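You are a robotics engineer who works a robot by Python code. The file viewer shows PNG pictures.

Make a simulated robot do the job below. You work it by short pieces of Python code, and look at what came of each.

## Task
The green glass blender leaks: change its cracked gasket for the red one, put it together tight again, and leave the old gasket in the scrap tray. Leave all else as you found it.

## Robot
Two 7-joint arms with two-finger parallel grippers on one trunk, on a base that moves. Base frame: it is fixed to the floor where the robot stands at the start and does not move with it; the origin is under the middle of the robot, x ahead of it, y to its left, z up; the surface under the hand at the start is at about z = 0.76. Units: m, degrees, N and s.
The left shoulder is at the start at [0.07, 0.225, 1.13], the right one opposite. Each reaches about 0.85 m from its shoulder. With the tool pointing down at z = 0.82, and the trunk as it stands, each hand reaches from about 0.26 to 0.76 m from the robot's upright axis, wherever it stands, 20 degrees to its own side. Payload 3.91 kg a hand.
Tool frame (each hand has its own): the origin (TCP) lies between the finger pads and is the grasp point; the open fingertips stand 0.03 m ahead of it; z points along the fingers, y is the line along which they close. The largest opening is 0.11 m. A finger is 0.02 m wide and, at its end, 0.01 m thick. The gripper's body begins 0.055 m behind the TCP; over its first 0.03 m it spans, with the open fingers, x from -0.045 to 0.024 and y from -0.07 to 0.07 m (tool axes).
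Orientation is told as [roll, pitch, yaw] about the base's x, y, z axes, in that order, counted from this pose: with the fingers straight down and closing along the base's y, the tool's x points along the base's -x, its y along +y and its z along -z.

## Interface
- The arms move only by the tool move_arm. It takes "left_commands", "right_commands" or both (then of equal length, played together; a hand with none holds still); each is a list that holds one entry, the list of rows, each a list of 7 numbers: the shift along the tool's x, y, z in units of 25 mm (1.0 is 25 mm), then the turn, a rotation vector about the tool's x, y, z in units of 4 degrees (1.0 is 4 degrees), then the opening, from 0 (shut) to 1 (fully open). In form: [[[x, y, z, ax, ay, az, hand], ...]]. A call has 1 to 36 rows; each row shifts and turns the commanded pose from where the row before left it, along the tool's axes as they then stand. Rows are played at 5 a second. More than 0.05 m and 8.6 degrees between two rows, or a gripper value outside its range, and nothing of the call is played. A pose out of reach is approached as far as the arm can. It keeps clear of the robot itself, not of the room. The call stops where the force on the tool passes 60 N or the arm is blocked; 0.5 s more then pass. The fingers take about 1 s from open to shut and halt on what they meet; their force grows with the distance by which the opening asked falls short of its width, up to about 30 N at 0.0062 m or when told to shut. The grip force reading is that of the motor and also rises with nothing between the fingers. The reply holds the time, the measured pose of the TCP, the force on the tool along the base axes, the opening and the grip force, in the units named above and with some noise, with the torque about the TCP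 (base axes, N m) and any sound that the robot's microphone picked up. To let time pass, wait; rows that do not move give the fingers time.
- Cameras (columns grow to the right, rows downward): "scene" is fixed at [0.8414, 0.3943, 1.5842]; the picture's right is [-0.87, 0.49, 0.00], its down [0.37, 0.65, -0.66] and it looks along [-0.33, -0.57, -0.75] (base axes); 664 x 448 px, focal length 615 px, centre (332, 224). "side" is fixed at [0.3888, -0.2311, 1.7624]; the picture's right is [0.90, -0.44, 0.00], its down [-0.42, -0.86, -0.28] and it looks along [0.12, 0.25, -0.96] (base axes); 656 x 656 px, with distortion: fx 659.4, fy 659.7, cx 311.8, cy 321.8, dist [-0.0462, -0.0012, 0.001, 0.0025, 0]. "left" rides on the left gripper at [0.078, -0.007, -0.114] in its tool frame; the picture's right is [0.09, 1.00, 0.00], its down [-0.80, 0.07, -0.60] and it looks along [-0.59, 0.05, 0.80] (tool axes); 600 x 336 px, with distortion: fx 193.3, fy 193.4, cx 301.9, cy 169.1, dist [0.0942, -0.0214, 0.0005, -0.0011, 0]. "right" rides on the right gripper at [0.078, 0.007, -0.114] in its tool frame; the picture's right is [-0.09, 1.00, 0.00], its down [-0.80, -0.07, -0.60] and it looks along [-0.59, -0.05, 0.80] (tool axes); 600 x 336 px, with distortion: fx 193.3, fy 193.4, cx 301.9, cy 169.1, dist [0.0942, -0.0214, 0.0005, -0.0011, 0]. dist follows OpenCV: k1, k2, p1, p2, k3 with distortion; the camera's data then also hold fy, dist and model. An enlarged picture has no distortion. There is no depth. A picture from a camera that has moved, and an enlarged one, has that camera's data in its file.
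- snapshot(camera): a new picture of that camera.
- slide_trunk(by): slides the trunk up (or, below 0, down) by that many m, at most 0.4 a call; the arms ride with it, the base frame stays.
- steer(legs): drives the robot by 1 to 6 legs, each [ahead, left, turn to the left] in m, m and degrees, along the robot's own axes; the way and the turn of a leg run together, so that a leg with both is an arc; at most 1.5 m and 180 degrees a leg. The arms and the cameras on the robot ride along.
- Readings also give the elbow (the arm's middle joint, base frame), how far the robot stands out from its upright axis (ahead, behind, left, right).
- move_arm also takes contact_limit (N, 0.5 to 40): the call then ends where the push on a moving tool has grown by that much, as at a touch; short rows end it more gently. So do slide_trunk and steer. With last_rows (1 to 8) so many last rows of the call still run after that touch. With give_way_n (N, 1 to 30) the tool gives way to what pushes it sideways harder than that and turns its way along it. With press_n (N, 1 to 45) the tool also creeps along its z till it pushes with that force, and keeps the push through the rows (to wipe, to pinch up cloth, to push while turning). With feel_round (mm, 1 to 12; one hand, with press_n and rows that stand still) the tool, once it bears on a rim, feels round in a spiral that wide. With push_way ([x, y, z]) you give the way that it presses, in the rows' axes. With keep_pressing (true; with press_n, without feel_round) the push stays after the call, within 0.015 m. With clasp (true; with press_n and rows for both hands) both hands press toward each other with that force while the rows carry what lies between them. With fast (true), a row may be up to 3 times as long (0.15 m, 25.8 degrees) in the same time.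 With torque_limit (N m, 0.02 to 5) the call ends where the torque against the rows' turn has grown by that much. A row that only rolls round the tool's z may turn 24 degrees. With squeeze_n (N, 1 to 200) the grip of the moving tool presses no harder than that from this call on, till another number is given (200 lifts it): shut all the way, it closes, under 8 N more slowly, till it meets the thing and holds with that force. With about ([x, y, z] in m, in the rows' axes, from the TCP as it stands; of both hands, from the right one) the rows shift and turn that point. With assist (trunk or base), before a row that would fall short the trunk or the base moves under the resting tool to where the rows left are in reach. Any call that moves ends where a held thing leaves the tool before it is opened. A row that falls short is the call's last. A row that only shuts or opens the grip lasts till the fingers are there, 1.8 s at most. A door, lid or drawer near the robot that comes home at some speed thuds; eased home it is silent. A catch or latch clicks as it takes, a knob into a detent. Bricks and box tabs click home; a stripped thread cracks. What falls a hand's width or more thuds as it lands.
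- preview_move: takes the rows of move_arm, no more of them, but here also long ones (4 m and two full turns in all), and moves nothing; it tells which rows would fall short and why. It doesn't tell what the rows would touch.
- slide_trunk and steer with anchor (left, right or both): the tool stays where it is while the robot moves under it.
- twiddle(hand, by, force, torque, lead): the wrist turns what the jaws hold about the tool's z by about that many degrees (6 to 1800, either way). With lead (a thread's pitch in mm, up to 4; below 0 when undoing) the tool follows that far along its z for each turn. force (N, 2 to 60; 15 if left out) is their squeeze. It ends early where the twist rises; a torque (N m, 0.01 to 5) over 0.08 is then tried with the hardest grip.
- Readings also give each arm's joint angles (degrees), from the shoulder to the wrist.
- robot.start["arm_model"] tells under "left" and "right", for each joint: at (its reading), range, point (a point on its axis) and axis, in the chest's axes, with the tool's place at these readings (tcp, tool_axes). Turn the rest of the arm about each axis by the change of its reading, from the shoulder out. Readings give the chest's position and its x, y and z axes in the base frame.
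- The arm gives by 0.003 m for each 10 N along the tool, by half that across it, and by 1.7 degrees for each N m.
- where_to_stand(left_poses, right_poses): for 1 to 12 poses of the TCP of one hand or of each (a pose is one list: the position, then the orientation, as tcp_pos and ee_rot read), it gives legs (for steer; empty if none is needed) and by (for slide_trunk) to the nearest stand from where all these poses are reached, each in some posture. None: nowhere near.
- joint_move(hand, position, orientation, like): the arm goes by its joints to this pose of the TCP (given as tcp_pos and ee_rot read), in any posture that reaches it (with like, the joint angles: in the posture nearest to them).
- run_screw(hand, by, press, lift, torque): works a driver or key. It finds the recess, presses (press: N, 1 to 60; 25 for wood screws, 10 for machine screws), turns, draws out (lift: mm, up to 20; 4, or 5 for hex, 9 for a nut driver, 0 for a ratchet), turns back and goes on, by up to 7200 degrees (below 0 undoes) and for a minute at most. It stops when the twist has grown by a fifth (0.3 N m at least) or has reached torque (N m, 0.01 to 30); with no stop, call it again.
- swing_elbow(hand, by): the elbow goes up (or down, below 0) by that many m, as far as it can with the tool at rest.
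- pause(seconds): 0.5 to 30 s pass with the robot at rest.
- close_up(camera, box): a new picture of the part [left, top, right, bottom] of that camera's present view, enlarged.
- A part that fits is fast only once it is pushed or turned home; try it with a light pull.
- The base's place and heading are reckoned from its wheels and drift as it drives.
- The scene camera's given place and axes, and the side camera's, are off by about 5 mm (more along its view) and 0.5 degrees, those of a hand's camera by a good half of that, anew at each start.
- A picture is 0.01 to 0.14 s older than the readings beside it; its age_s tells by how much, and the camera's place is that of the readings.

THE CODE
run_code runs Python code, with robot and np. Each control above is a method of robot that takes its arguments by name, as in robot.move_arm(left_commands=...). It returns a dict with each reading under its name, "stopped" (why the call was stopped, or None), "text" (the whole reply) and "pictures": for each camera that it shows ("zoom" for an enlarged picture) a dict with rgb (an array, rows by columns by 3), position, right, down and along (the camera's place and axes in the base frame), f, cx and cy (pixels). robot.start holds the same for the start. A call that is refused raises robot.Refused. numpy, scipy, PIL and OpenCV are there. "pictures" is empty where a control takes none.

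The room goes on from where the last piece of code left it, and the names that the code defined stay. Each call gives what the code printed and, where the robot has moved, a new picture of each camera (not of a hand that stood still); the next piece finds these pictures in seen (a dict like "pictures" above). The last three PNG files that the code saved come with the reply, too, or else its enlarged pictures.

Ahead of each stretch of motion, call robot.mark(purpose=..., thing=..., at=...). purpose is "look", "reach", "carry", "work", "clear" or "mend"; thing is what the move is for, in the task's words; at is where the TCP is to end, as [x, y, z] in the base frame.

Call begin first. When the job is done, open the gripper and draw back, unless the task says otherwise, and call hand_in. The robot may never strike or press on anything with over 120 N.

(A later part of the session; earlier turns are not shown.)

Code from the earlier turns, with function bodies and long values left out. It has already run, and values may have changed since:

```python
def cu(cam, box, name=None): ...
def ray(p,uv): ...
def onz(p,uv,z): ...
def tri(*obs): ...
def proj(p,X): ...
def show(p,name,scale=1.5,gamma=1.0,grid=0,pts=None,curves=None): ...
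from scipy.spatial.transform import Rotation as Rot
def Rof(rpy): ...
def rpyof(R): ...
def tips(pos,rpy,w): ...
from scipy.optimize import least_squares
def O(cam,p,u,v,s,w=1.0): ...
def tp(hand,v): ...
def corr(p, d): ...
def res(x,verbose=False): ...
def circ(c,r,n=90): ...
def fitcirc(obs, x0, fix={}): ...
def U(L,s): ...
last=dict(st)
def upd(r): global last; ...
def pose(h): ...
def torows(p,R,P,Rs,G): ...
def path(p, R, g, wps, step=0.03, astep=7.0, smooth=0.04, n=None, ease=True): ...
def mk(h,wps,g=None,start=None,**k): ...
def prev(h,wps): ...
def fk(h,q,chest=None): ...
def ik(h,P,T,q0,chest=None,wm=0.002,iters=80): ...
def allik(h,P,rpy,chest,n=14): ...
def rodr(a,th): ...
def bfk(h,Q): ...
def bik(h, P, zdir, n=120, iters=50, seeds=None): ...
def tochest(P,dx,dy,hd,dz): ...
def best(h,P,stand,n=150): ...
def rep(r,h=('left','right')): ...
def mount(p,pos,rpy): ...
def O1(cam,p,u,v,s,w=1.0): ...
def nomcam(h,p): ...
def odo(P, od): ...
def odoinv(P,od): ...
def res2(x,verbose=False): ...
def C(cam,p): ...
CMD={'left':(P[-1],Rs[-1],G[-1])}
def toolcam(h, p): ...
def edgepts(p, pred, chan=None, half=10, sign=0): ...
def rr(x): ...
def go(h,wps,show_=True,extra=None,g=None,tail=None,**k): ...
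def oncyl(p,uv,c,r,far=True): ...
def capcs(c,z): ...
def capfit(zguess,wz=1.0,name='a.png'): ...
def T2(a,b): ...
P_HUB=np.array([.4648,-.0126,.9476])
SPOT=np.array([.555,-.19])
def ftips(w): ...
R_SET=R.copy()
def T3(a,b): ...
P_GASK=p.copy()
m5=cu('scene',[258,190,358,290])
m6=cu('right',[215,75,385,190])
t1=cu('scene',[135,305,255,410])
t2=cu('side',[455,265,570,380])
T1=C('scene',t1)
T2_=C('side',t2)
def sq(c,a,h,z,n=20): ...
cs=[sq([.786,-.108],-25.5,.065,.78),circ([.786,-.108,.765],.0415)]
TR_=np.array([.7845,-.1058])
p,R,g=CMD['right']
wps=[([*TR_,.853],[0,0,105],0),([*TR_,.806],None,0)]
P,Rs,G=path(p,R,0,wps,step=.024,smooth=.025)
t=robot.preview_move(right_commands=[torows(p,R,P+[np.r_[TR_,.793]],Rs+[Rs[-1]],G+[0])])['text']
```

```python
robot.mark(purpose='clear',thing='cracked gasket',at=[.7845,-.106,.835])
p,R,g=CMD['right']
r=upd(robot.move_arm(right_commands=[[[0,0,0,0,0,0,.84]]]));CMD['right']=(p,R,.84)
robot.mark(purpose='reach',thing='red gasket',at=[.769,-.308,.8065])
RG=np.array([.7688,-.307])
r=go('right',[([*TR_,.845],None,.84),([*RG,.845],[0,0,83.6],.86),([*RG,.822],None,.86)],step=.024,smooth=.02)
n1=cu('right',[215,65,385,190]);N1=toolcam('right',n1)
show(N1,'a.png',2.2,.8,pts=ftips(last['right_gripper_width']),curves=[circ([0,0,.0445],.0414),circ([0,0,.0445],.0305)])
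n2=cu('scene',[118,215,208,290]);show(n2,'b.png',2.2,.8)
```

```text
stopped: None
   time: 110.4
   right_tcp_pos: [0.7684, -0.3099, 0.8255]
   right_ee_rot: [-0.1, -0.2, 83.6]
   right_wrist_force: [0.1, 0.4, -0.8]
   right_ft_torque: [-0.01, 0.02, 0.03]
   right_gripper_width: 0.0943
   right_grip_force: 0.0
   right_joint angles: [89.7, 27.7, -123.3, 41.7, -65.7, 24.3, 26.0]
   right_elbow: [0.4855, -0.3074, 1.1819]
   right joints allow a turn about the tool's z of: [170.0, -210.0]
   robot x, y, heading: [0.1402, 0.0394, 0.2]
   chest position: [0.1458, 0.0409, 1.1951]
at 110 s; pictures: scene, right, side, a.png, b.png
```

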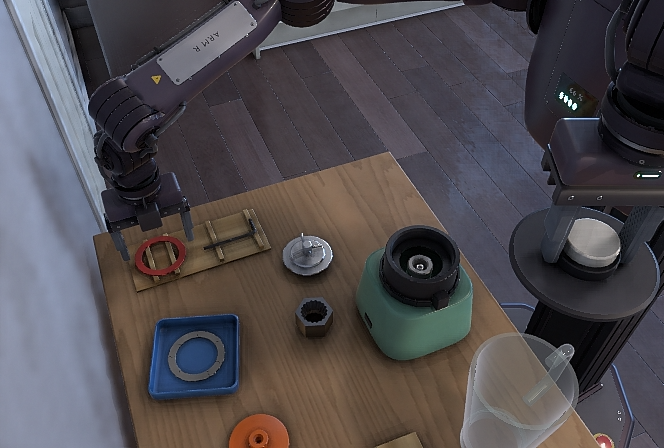

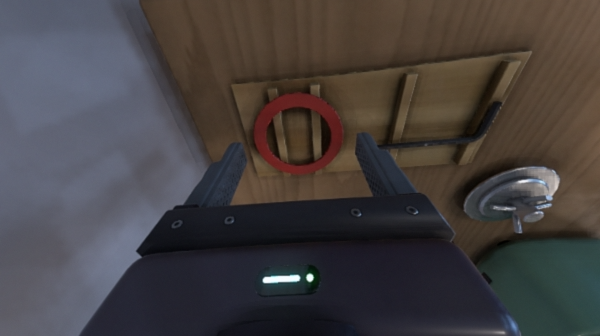

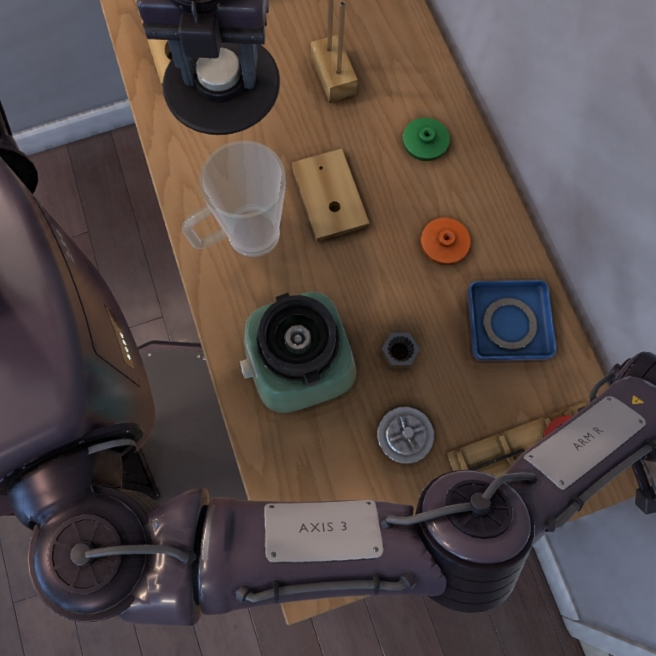

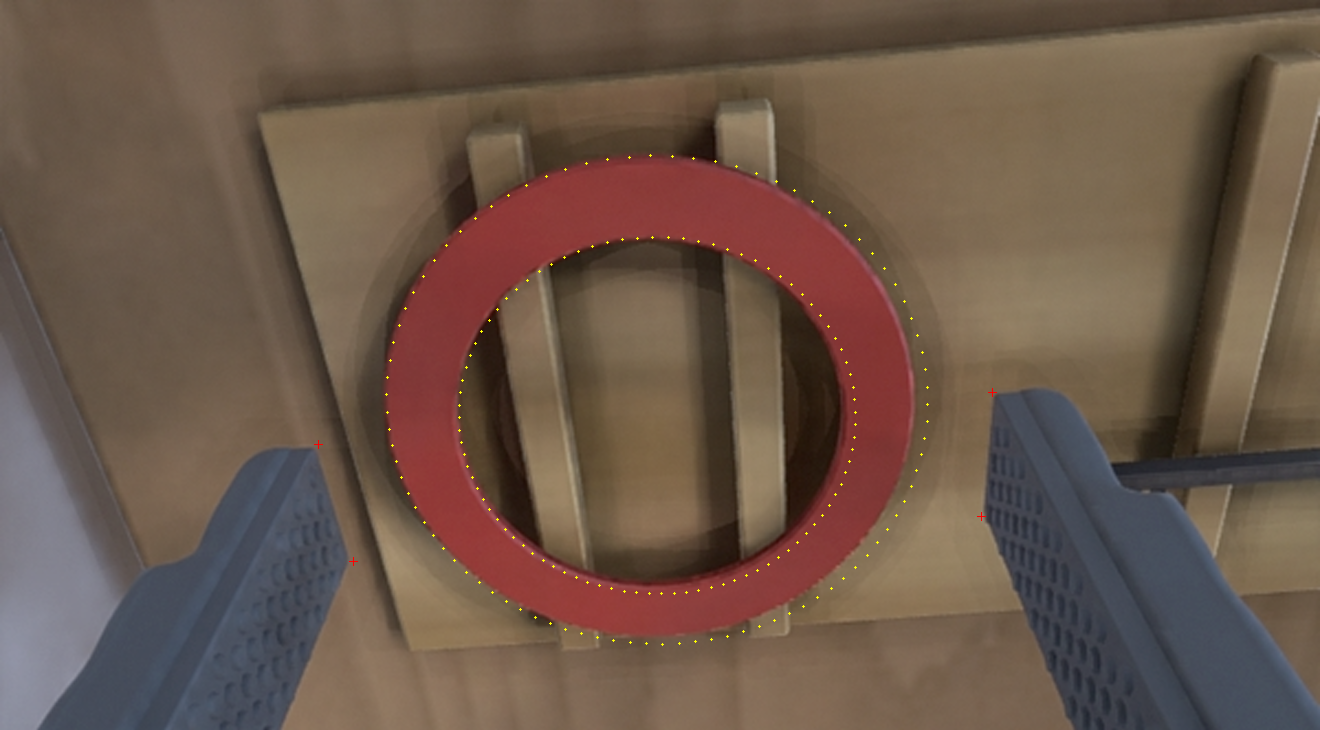

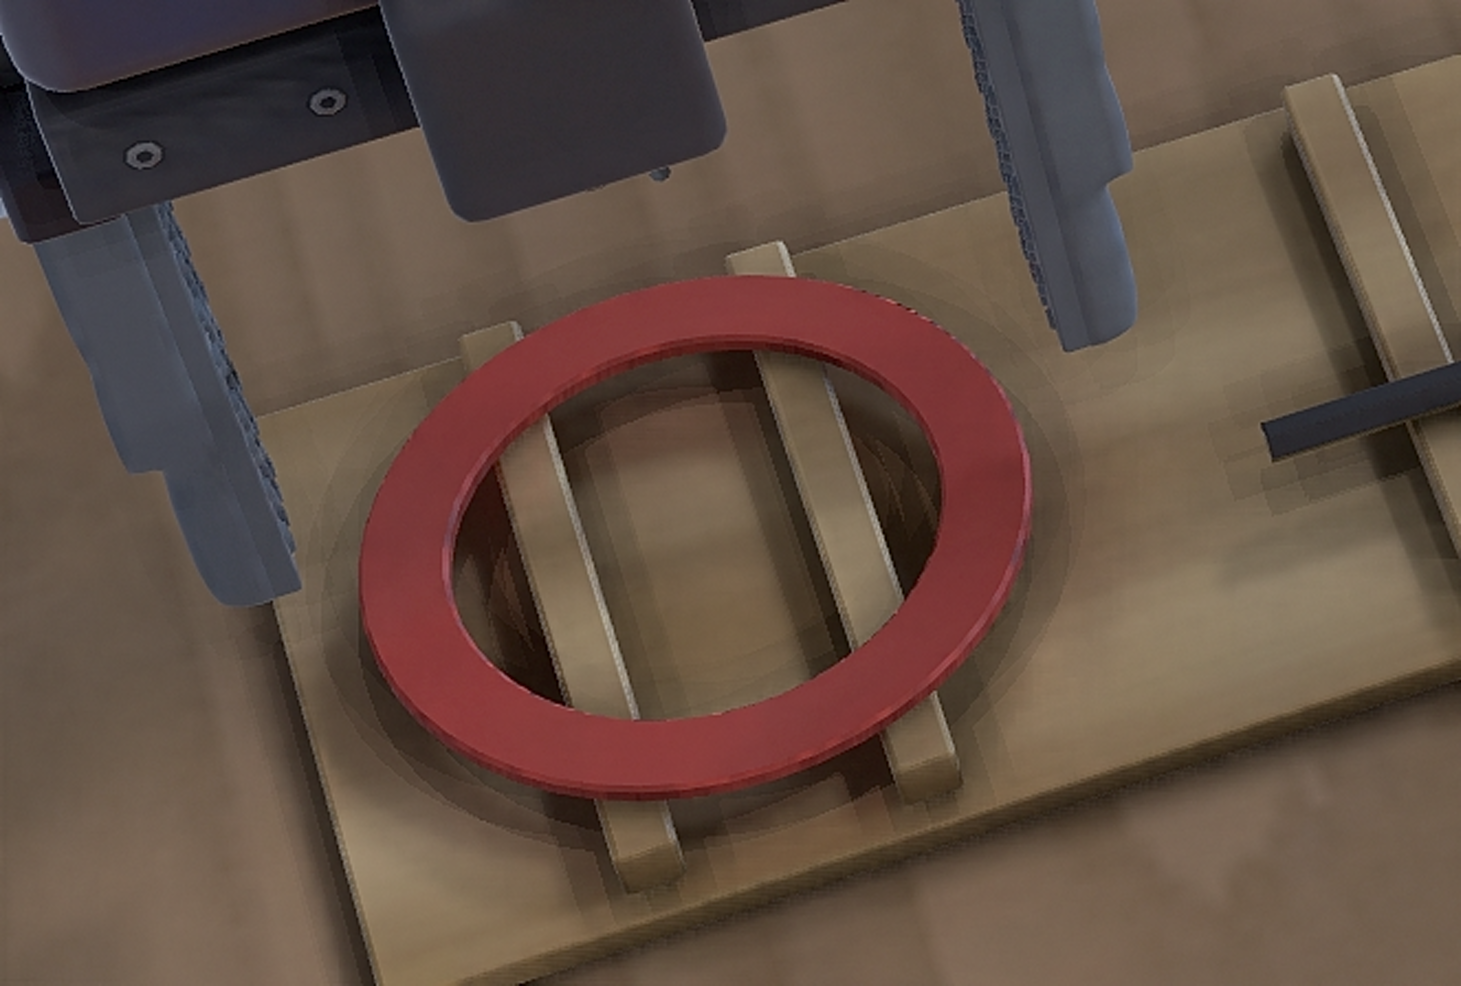

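```python
def ringfit(v,T,x0,chan,sign=-1,half=8,mask=None,r=.0414):
    x=np.array(x0,float)
    for it in range(2):
        pr=proj(T,circ(x,r,72));E=edgepts(v,pr,chan=chan,half=half if it==0 else 4,sign=sign)
        if mask: E=E[mask(circ(x,r,72)-x)]
        s=least_squares(lambda x:[min(np.linalg.norm(onz(T,uv,x[2]+dz)[:2]-x[:2])-r for dz in(.0003,.0027)) for uv in E],x,x_scale=.001,loss='cauchy',f_scale=.0002);x=s.x
    print('ring',(x*1e3).round(1),'mad',round(np.median(np.abs(s.fun))*1e3,2));return x
red=lambda im:im[...,0]-im[...,1]
xr=ringfit(n1,N1,[0,-.001,.047],red)
A_=C('scene',n2);B_=C('right',n1)
for n,a,b in [('tipR-',(1065,352),(985,516)),('tipL-',(302,586),(348,560)),('rail',(783,242),(717,104)),('rail',(948,748),(750,634))]: print(n,T3(a,b))
print(fitcirc([(A_,U([(362,580),(760,276),(1026,470),(470,375),(900,305)],2.2)),(B_,U([(386,390),(913,390),(660,635),(480,590),(850,555)],2.2))],[.769,-.308,.778,.0414]))
```

```text
ring [-1.5 -1.4 48.5] mad 0.08
tipR- (array([ 0.7219, -0.2952,  0.7961]), [0.001, 0.001])
tipL- (array([ 0.8159, -0.3063,  0.7965]), [0.0002, 0.0002])
rail (array([ 0.7471, -0.3523,  0.7726]), [0.0045, 0.0045])
rail (array([ 0.7573, -0.2622,  0.7735]), [0.0039, 0.0039])
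(array([ 0.7697, -0.3085,  0.7772,  0.0413]), array([-0.8,  0.2,  0.9, -0.3,  0.6, -0. , -0.8, -0.7,  1.6, -0.7]))
at 110 s; pictures: none, as the robot has not moved
```

```python
p,R,g=CMD['right']
tg=p+R@np.array([-.0003,-.0014,.0208])
r=go('right',[(tg,None,.84)],step=.008,tail=[0,0])
n3=cu('right',[215,75,385,190]);N3=toolcam('right',n3);xr2=ringfit(n3,N3,[-.001,0,.028],red)
show(N3,'a.png',2.2,.8,curves=[circ(xr2,.0414)])
```

```text
stopped: None
   time: 112.9
   right_tcp_pos: [0.7699, -0.3086, 0.8036]
   right_ee_rot: [-0.2, -0.1, 83.6]
   right_wrist_force: [-0.4, 0.1, 0.1]
   right_mean force: [0.36, 0.24, 0.36]
   right_ft_torque: [0.0, -0.01, -0.02]
   right_gripper_width: 0.0834
   right_grip_force: 8.3
   right_joint angles: [86.7, 25.6, -123.8, 37.8, -63.8, 25.1, 25.7]
   right_elbow: [0.49, -0.2985, 1.1687]
   right joints allow a turn about the tool's z of: [170.0, -210.0]
   robot x, y, heading: [0.1402, 0.0394, 0.2]
   chest position: [0.1458, 0.0409, 1.1951]
ring [-0.8 -0.1 27.8] mad 0.07
at 113 s; pictures: scene, right, side, a.png
```

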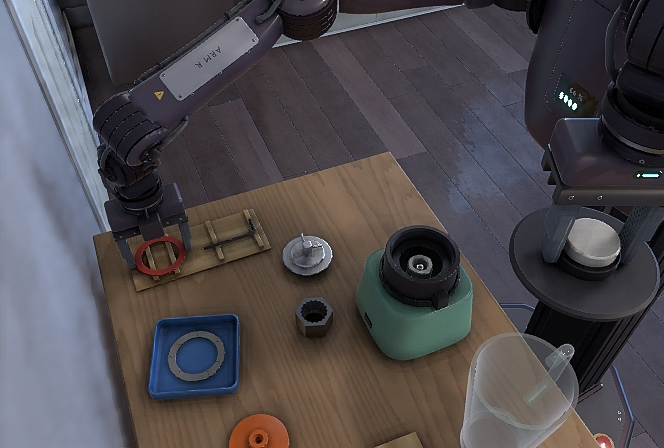

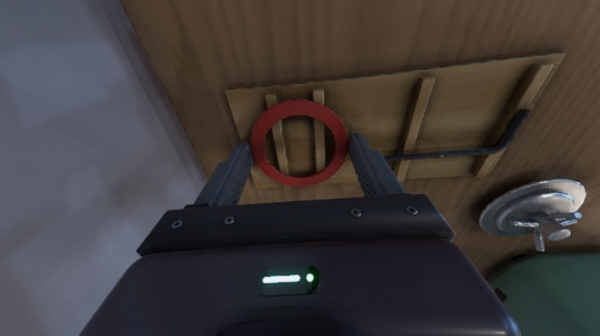

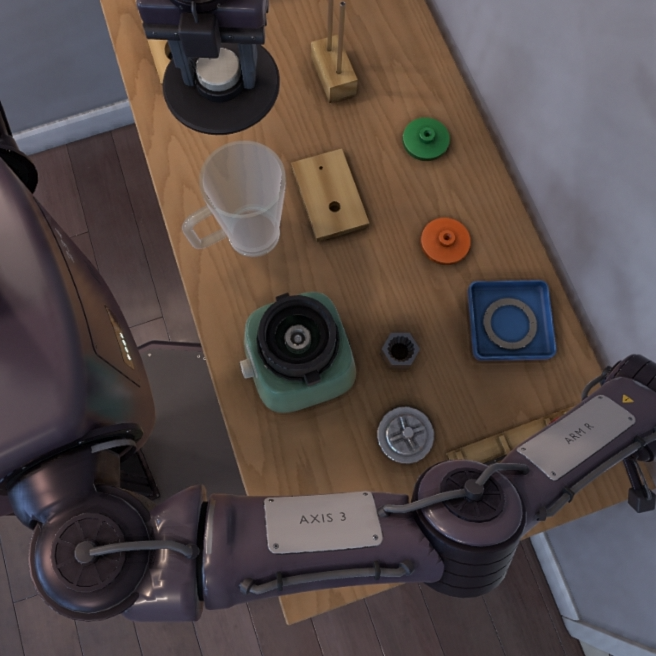

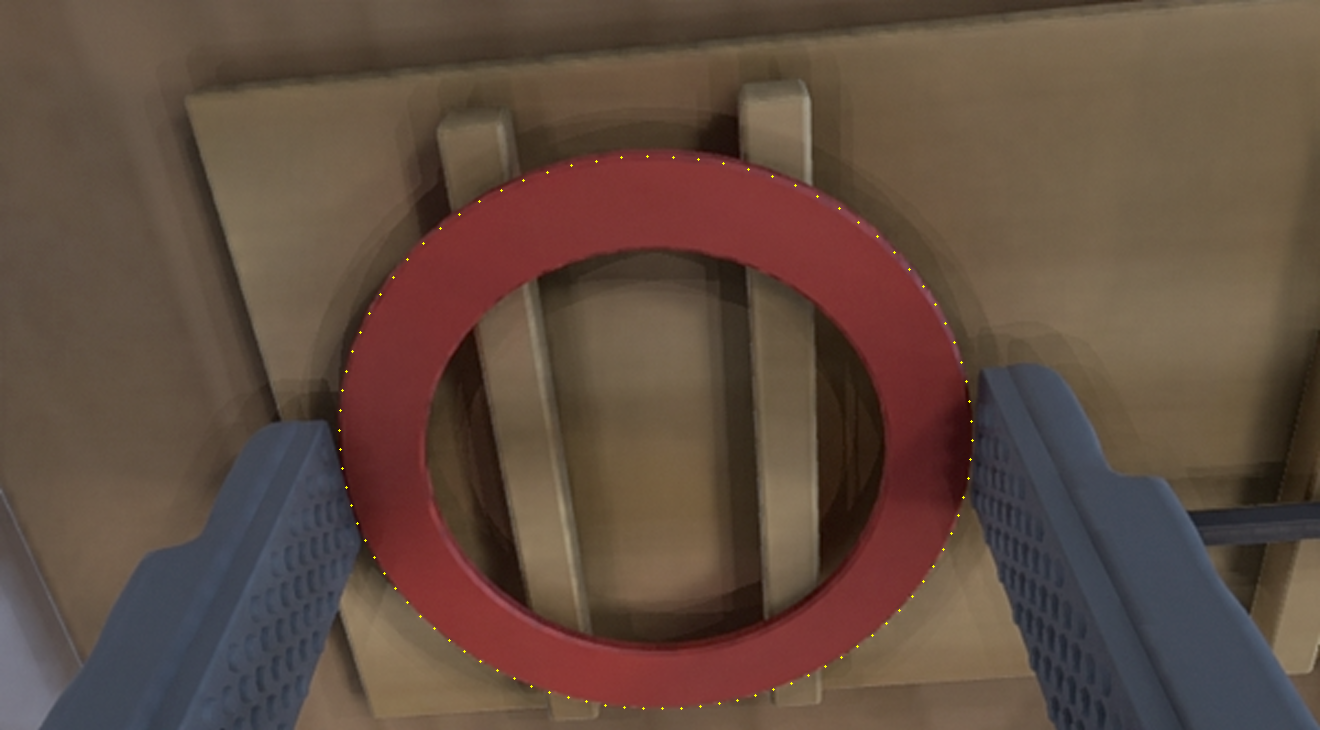

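```python
robot.mark(purpose='carry',thing='red gasket',at=[float(x) for x in P_GASK])
p,R,g=CMD['right']
r=go('right',[(p+[0,0,.05],None,0),(P_GASK+[0,0,.052],R_SET,0),(P_GASK+[0,0,.036],None,0)],step=.022,smooth=.016)
n4=cu('right',[215,65,385,190]);N4=toolcam('right',n4);xr3=ringfit(n4,N4,xr2,red)
zz=.0282+.036
show(N4,'a.png',2.2,.8,curves=[circ(xr3,.0414),circ([xr3[0],xr3[1],zz-.025],.0068,30),circ([xr3[0],xr3[1],zz-.003],.0277),circ([xr3[0],xr3[1],zz+.003],.0412)])
n5=cu('scene',[258,200,358,290]);show(n5,'b.png',2.2,.7)
```

```text
stopped: None
   time: 117.5
   right_tcp_pos: [0.5541, -0.1879, 0.8413]
   right_ee_rot: [0.1, -0.3, 83.2]
   right_wrist_force: [0.1, 0.1, 0.3]
   right_ft_torque: [-0.01, 0.02, -0.01]
   right_gripper_width: 0.0834
   right_grip_force: 8.1
   right_joint angles: [98.0, 53.6, -116.6, 113.9, -69.4, -3.7, 65.6]
   right_elbow: [0.4029, -0.4133, 1.2096]
   right joints allow a turn about the tool's z of: [110.0, -240.0]
   robot x, y, heading: [0.1402, 0.0394, 0.2]
   chest position: [0.1429, 0.041, 1.1896]
ring [-0.8 -0.1 27.9] mad 0.08
at 118 s; pictures: scene, right, side, a.png, b.png
```

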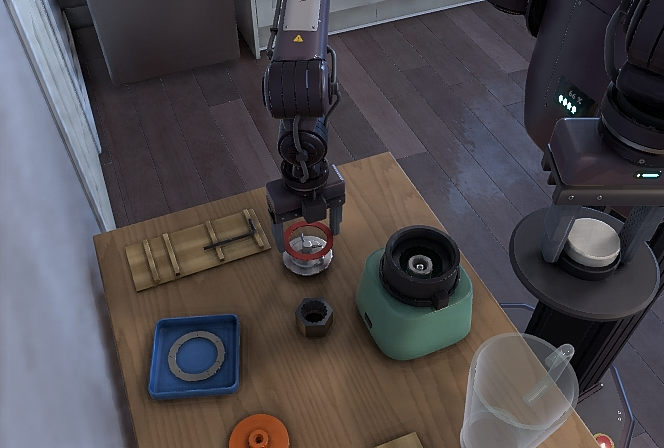

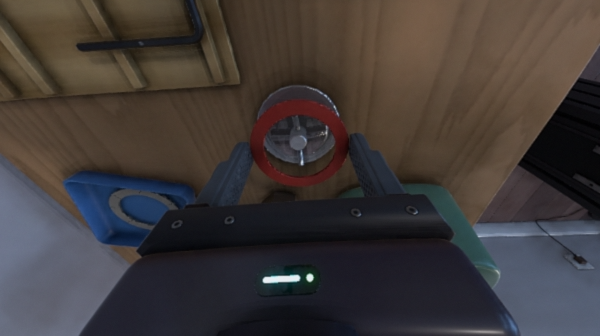

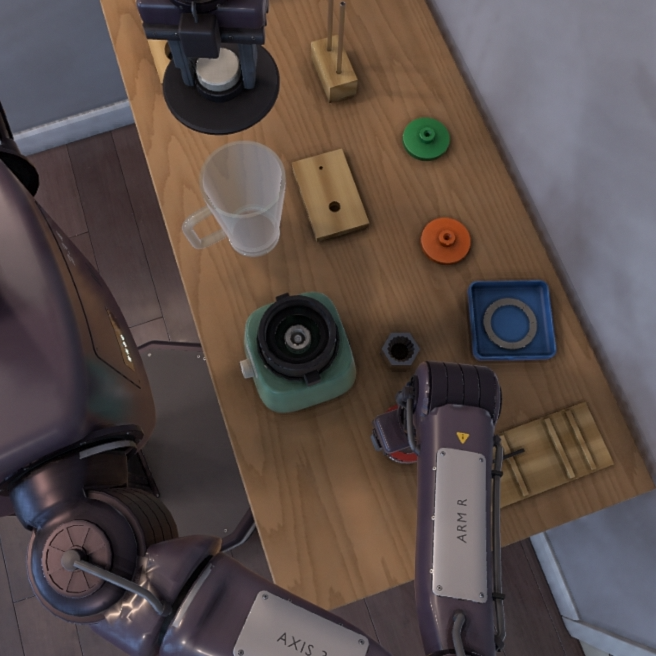

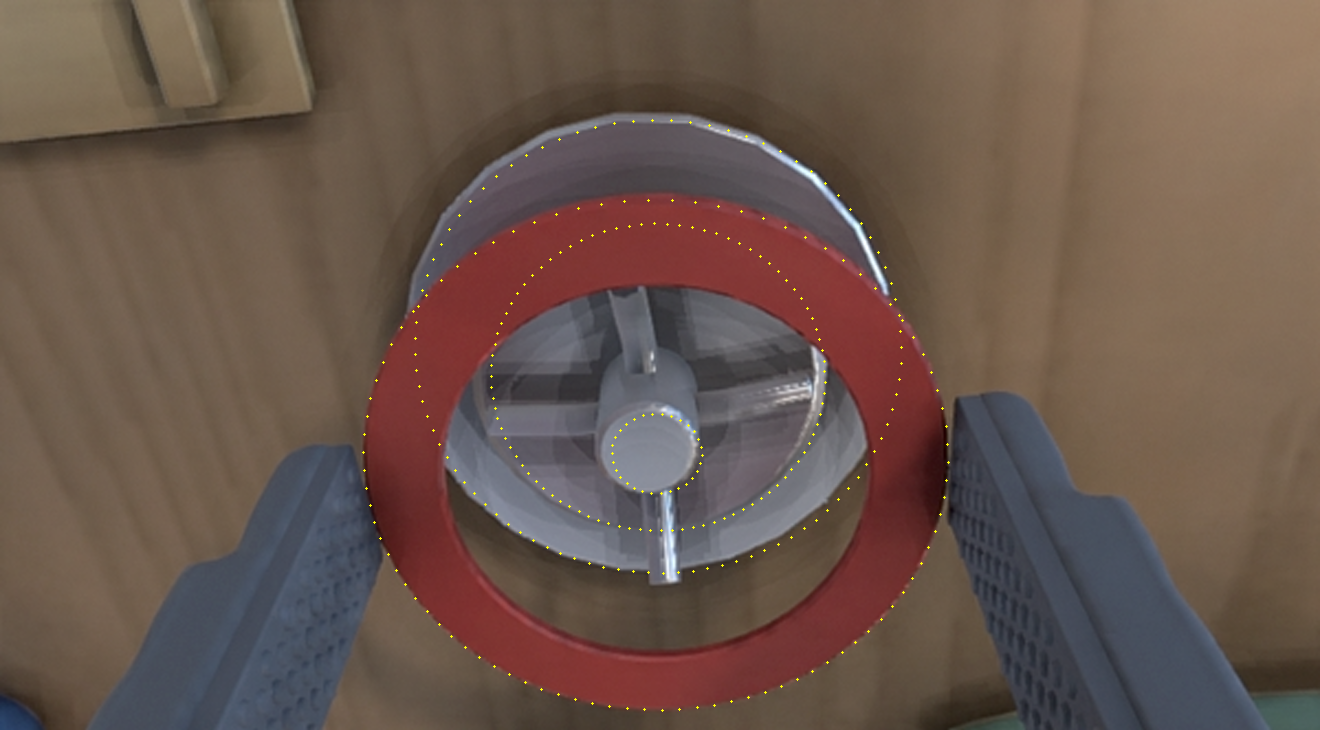

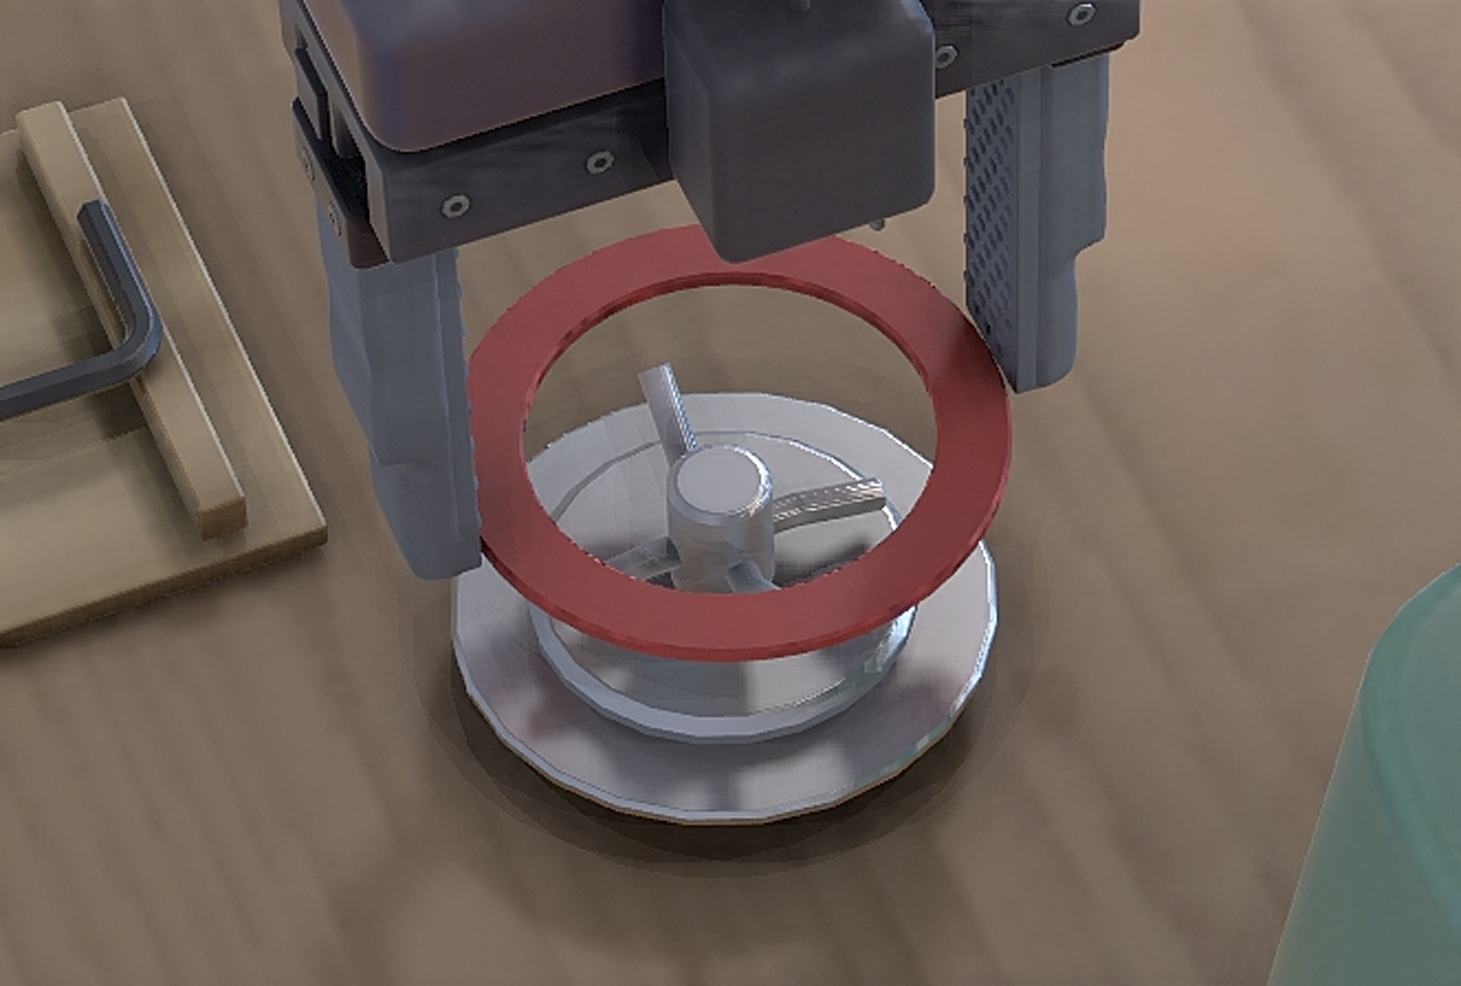

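```python
A_=C('scene',n5);B_=C('right',n4)
hb=T3((719,478),(646,451));tpR=T3((1016,392),(949,523));print(hb,tpR)
dz=tpR[0][2]-hb[0][2];print('tips above hub top',dz)
print('hub in tool',onz(N4,U([(646,451)],2.2)[0],.03+dz))
print(fitcirc([(N4,U([(412,285),(441,217),(547,133),(612,115),(690,117),(757,138),(818,177),(862,230),(590,562),(655,570),(720,565),(828,503),(480,500)],2.2))],[0,0,.068,.0414],{3:.0413}))
```

```text
(array([ 0.5558, -0.1887,  0.8039]), [0.0, 0.0]) (array([ 0.5138, -0.1737,  0.8142]), [0.0004, 0.0004])
tips above hub top 0.010300000000000087
hub in tool [-0.00067607 -0.00171974  0.0403    ]
(array([ 0.0003, -0.0012,  0.0666,  0.0413]), array([ 0.2,  0.4,  0.1,  0.1, -0.1, -0.2, -0.1, -0.2, -0.2, -0.2,  0.7,
        0.2, -0.6]))
at 118 s; pictures: none, as the robot has not moved
```

```python
p,R,g=CMD['right']
p1=p+R@np.array([.0004,-.0014,.004]);p2=p+R@np.array([.0004,-.0014,.0368])
r=go('right',[(p1,None,0),(p2,None,0)],step=.005,smooth=.002,extra=dict(contact_limit=3))
n6=cu('right',[215,75,385,190]);show(n6,'a.png',2.2,.8)
n7=cu('scene',[268,228,348,284]);show(n7,'b.png',2.2,.7)
```

```text
stopped: stopped in row 10 (right hand): the force on the tool changed by as much as was asked; the commanded pose now lies on the row's line, as far along as the tool got
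   time: 120.2
   right_tcp_pos: [0.5561, -0.1898, 0.8079]
   right_ee_rot: [0.1, -0.3, 83.2]
   right_wrist_force: [0.0, -0.8, -0.6]
   right_ft_torque: [-0.01, 0.03, 0.01]
   right_gripper_width: 0.0834
   right_grip_force: 8.7
   right_joint angles: [92.5, 51.7, -117.8, 109.6, -64.7, -7.0, 63.0]
   right_elbow: [0.4121, -0.4054, 1.1944]
   right joints allow a turn about the tool's z of: [110.0, -240.0]
   robot x, y, heading: [0.1402, 0.0394, 0.2]
   chest position: [0.1456, 0.0406, 1.1969]
   stopped in row 10 (right hand): the force on the tool changed by as much as was asked; the commanded pose now lies on the row's line, as far along as the tool got
STOPPED stopped in row 10 (right hand): the force on the tool changed by as much as was asked; the commanded pose now lies on the row's line, as far along as the tool got
at 120 s; pictures: scene, right, side, a.png, b.png
```

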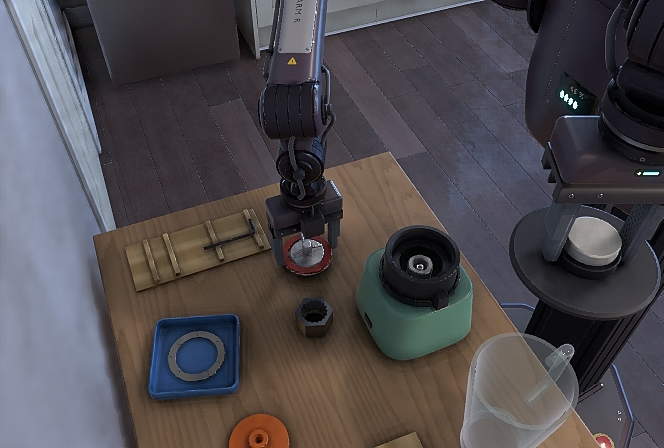

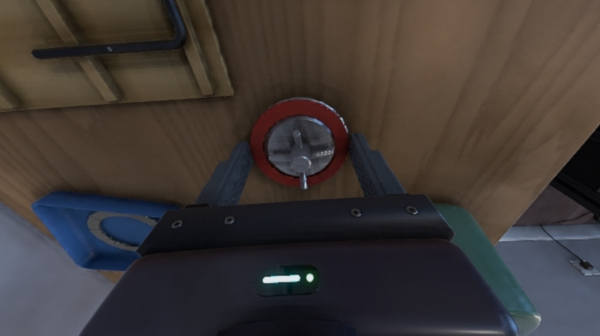

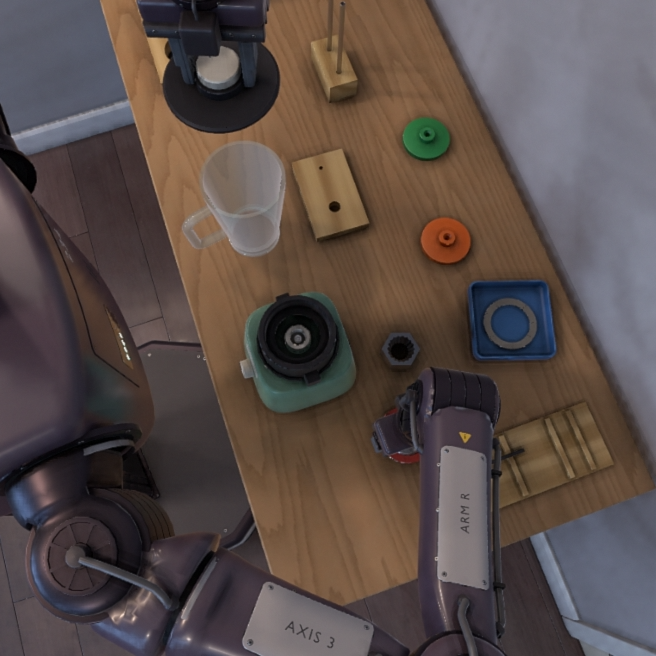

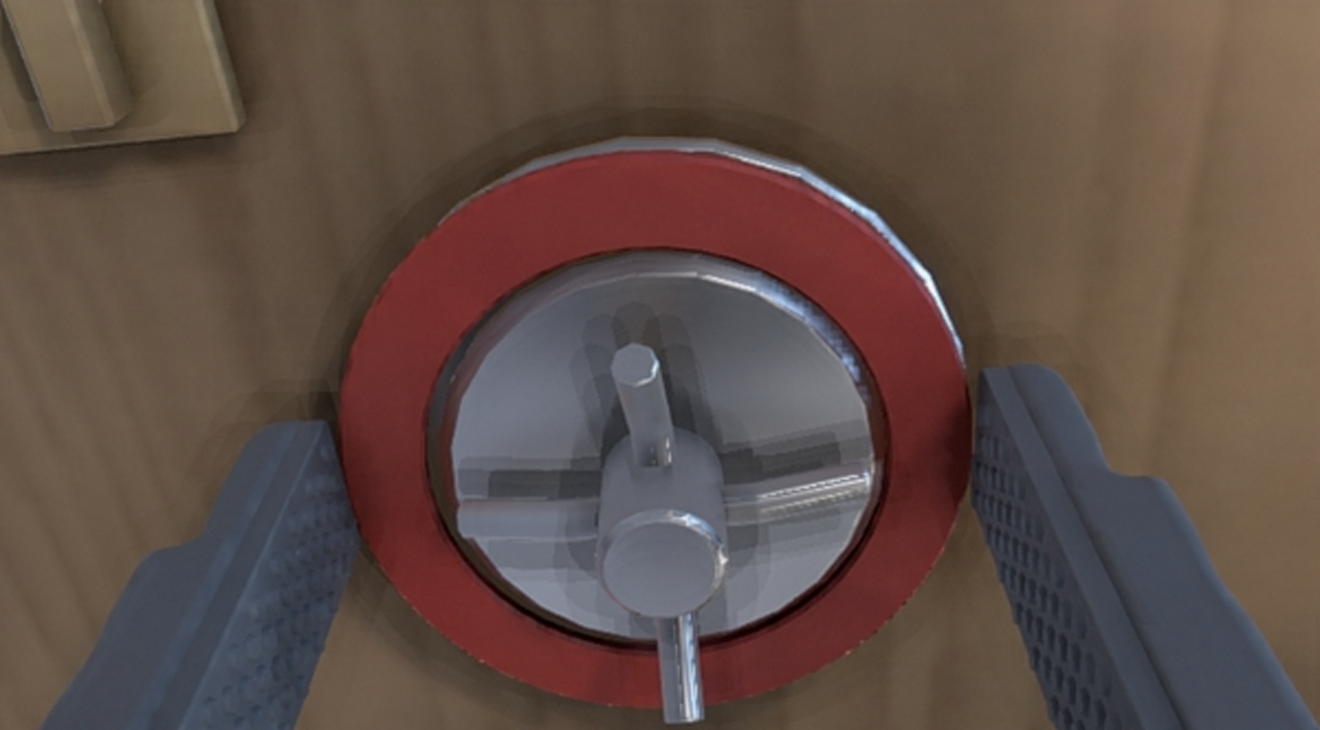

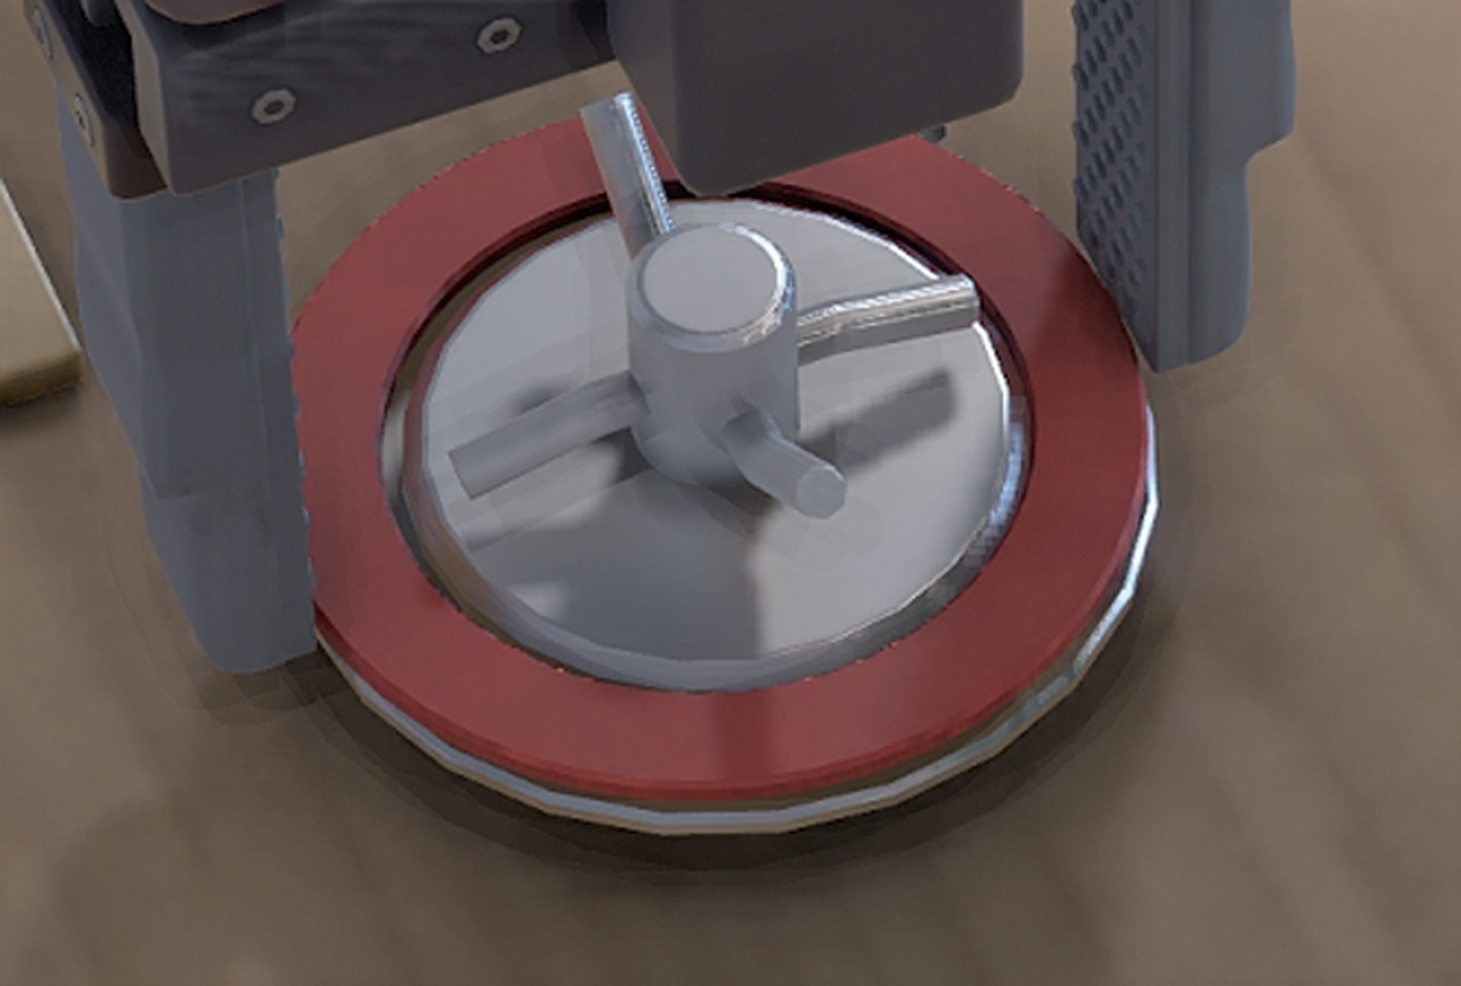

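```python
p,R=pose('right');R=R_SET.copy()
p1=p+R@np.array([0,.0007,.0005]);p2=p+R@np.array([0,.0007,.0022])
r=rep(robot.move_arm(right_commands=[torows(p,R,[p1,p2,p2,p2],[R]*4,[0,0,0,.84])]),('right',));CMD['right']=(p2,R,.84)
n6=cu('right',[215,75,385,190]);N6=toolcam('right',n6);xr4=ringfit(n6,N6,[0,0,.029],red);show(n6,'a.png',2.2,.8)
n7=cu('scene',[268,228,348,284]);show(n7,'b.png',2.2,.7)
```

```text
stopped: None
   time: 121.4
   right_tcp_pos: [0.5563, -0.1894, 0.8062]
   right_ee_rot: [0.1, -0.3, 83.2]
   right_wrist_force: [0.3, -0.6, -0.2]
   right_mean force: [0.06, 0.01, -0.01]
   right_ft_torque: [0.03, -0.01, 0.0]
   right_gripper_width: 0.0926
   right_grip_force: 0.0
   right_joint angles: [92.1, 51.6, -117.9, 109.3, -64.4, -7.1, 62.7]
   right_elbow: [0.4121, -0.4055, 1.196]
   right joints allow a turn about the tool's z of: [110.0, -240.0]
   robot x, y, heading: [0.1402, 0.0394, 0.2]
   chest position: [0.1454, 0.0407, 1.1969]
ring [-1.  -0.2 28.2] mad 0.07
at 121 s; pictures: scene, right, side, a.png, b.png
```

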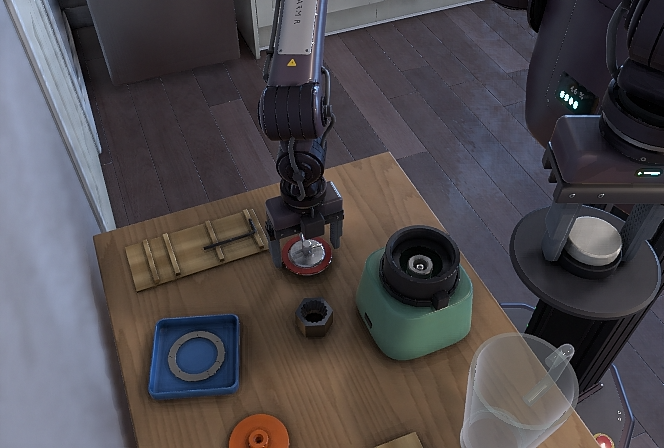

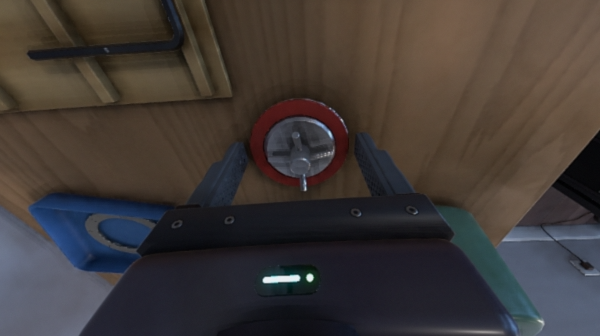

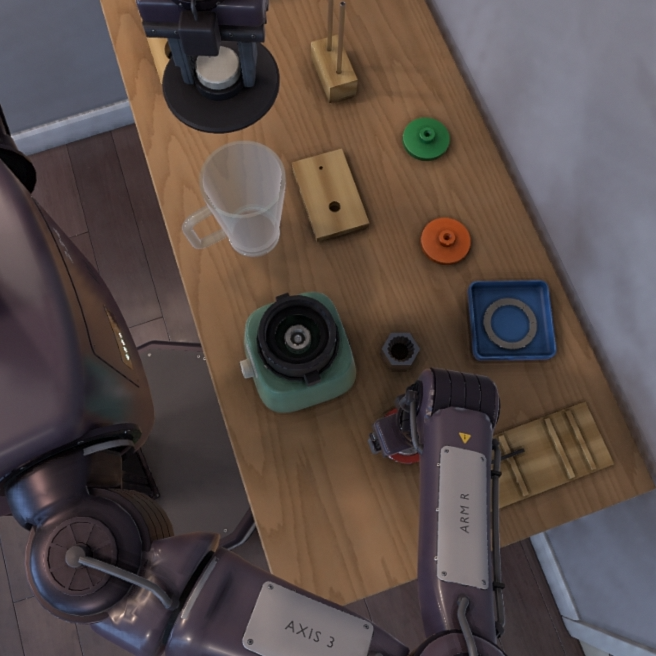

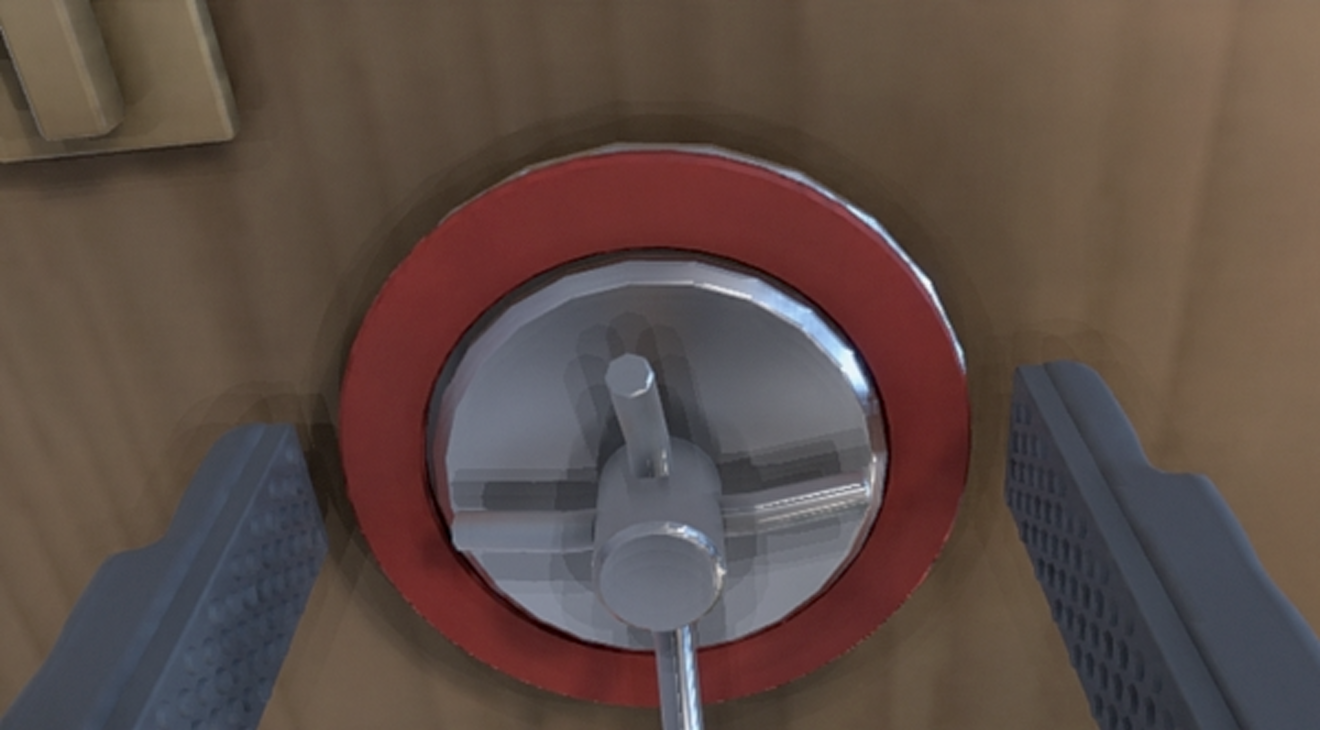

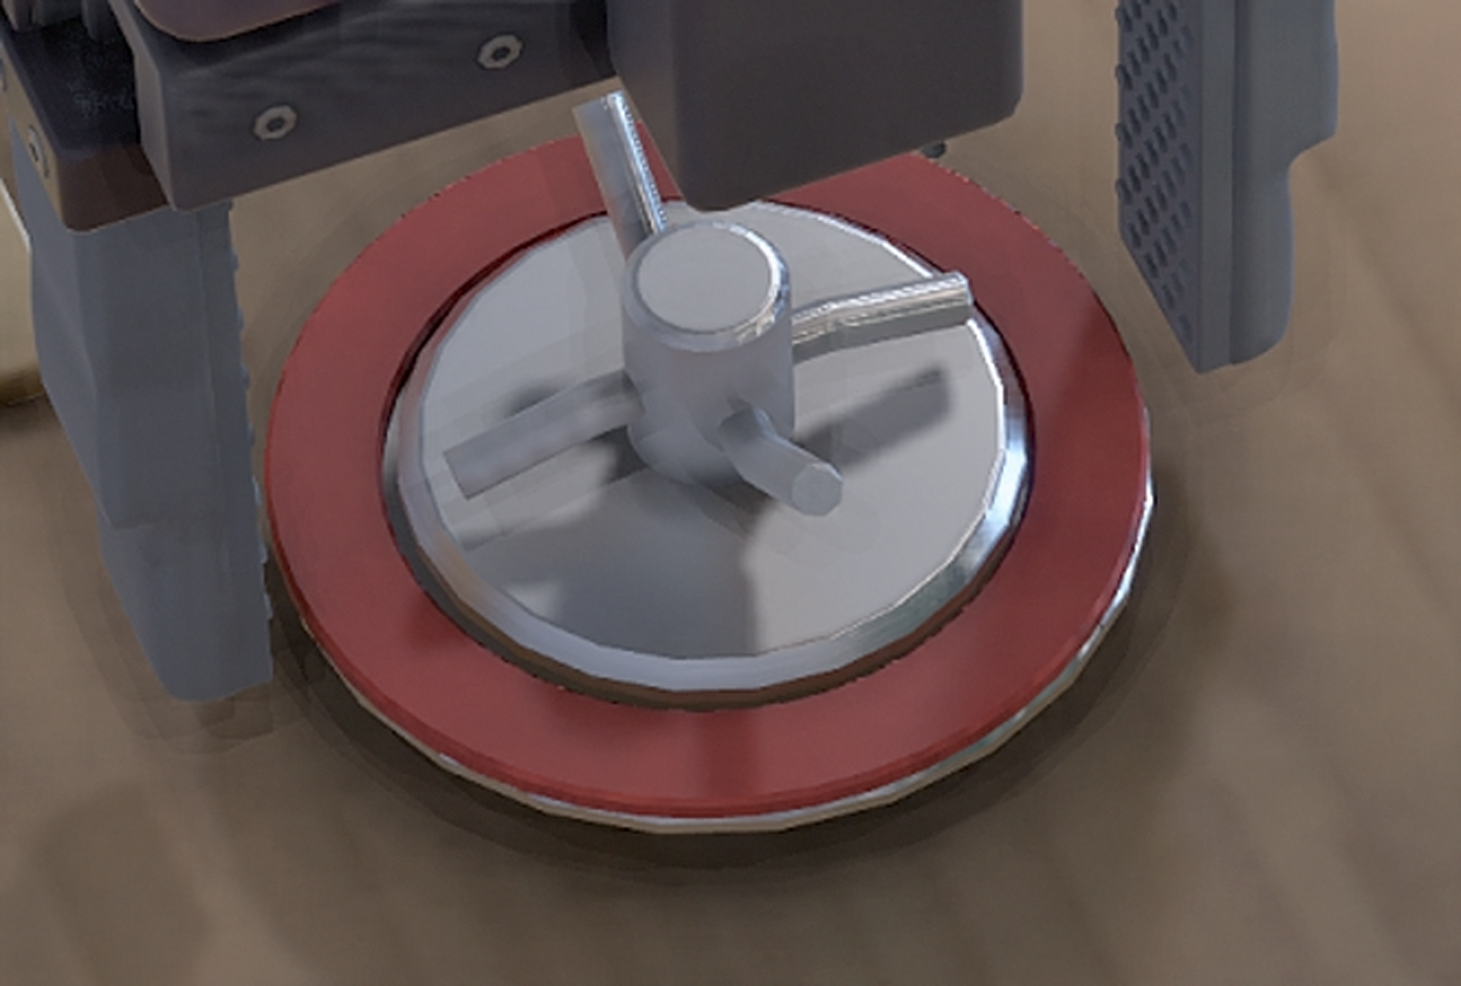

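```python
robot.mark(purpose='reach',thing='blade unit with the red gasket',at=[.556,-.1895,.825])
p,R,g=CMD['right'];p1=p+R@np.array([0,0,-.0192])
P=[p+(p1-p)*k for k in(.4,.85,1,1,1)]
r=rep(robot.move_arm(right_commands=[torows(p,R,P,[R]*5,[.84,.84,.6,0,0])],squeeze_n=200),('right',));CMD['right']=(p1,R,0)
if .012<last['right_gripper_width']<.018:
    robot.mark(purpose='carry',thing='blade unit with the red gasket',at=[float(x) for x in P_HUB])
    r=go('right',[([*SPOT,.915],None,0),([.515,-.125,1.0],None,0),([*P_HUB[:2],1.005],Rof([0,0,83.2]),0),([*P_HUB[:2],.99],None,0)],step=.022,smooth=.025)
    o1=cu('right',[225,55,385,200]);O1_=toolcam('right',o1);xr5=ringfit(o1,O1_,[-.001,0,.0474],red)
    show(O1_,'a.png',2.2,.7,curves=[circ([xr5[0],xr5[1],.99-.9157],.0506),circ([xr5[0],xr5[1],.99-.9157],.045)])
    o2=cu('scene',[375,200,475,300]);show(o2,'b.png',2.2,.7)
```

```text
stopped: None
   time: 123.3
   right_tcp_pos: [0.558, -0.1886, 0.8255]
   right_ee_rot: [-0.1, 0.0, 83.2]
   right_wrist_force: [-0.9, -1.1, 0.0]
   right_mean force: [-0.36, -0.27, 0.48]
   right_ft_torque: [0.0, -0.01, -0.02]
   right_gripper_width: 0.0149
   right_grip_force: 30.2
   right_joint angles: [95.1, 52.7, -116.1, 111.8, -68.1, -5.4, 64.5]
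   right_elbow: [0.4079, -0.4114, 1.1949]
   right joints allow a turn about the tool's z of: [110.0, -240.0]
   robot x, y, heading: [0.1402, 0.0394, 0.2]
   chest position: [0.1442, 0.0412, 1.1908]
stopped: None
   time: 128.1
   right_tcp_pos: [0.4648, -0.0126, 0.9909]
   right_ee_rot: [-0.1, 0.0, 83.2]
   right_wrist_force: [-0.3, 0.2, -0.8]
   right_ft_torque: [0.0, 0.0, 0.0]
   right_gripper_width: 0.0149
   right_grip_force: 30.6
   right_joint angles: [124.3, 24.7, -107.6, 130.1, -67.9, 21.7, 112.0]
   right_elbow: [0.4443, -0.2927, 1.3442]
   right joints allow a turn about the tool's z of: [60.0, -290.0]
   robot x, y, heading: [0.1402, 0.0394, 0.2]
   chest position: [0.1453, 0.0421, 1.1909]
ring [ 0.6  0.4 47. ] mad 0.28
at 128 s; pictures: scene, right, side, a.png, b.png
```

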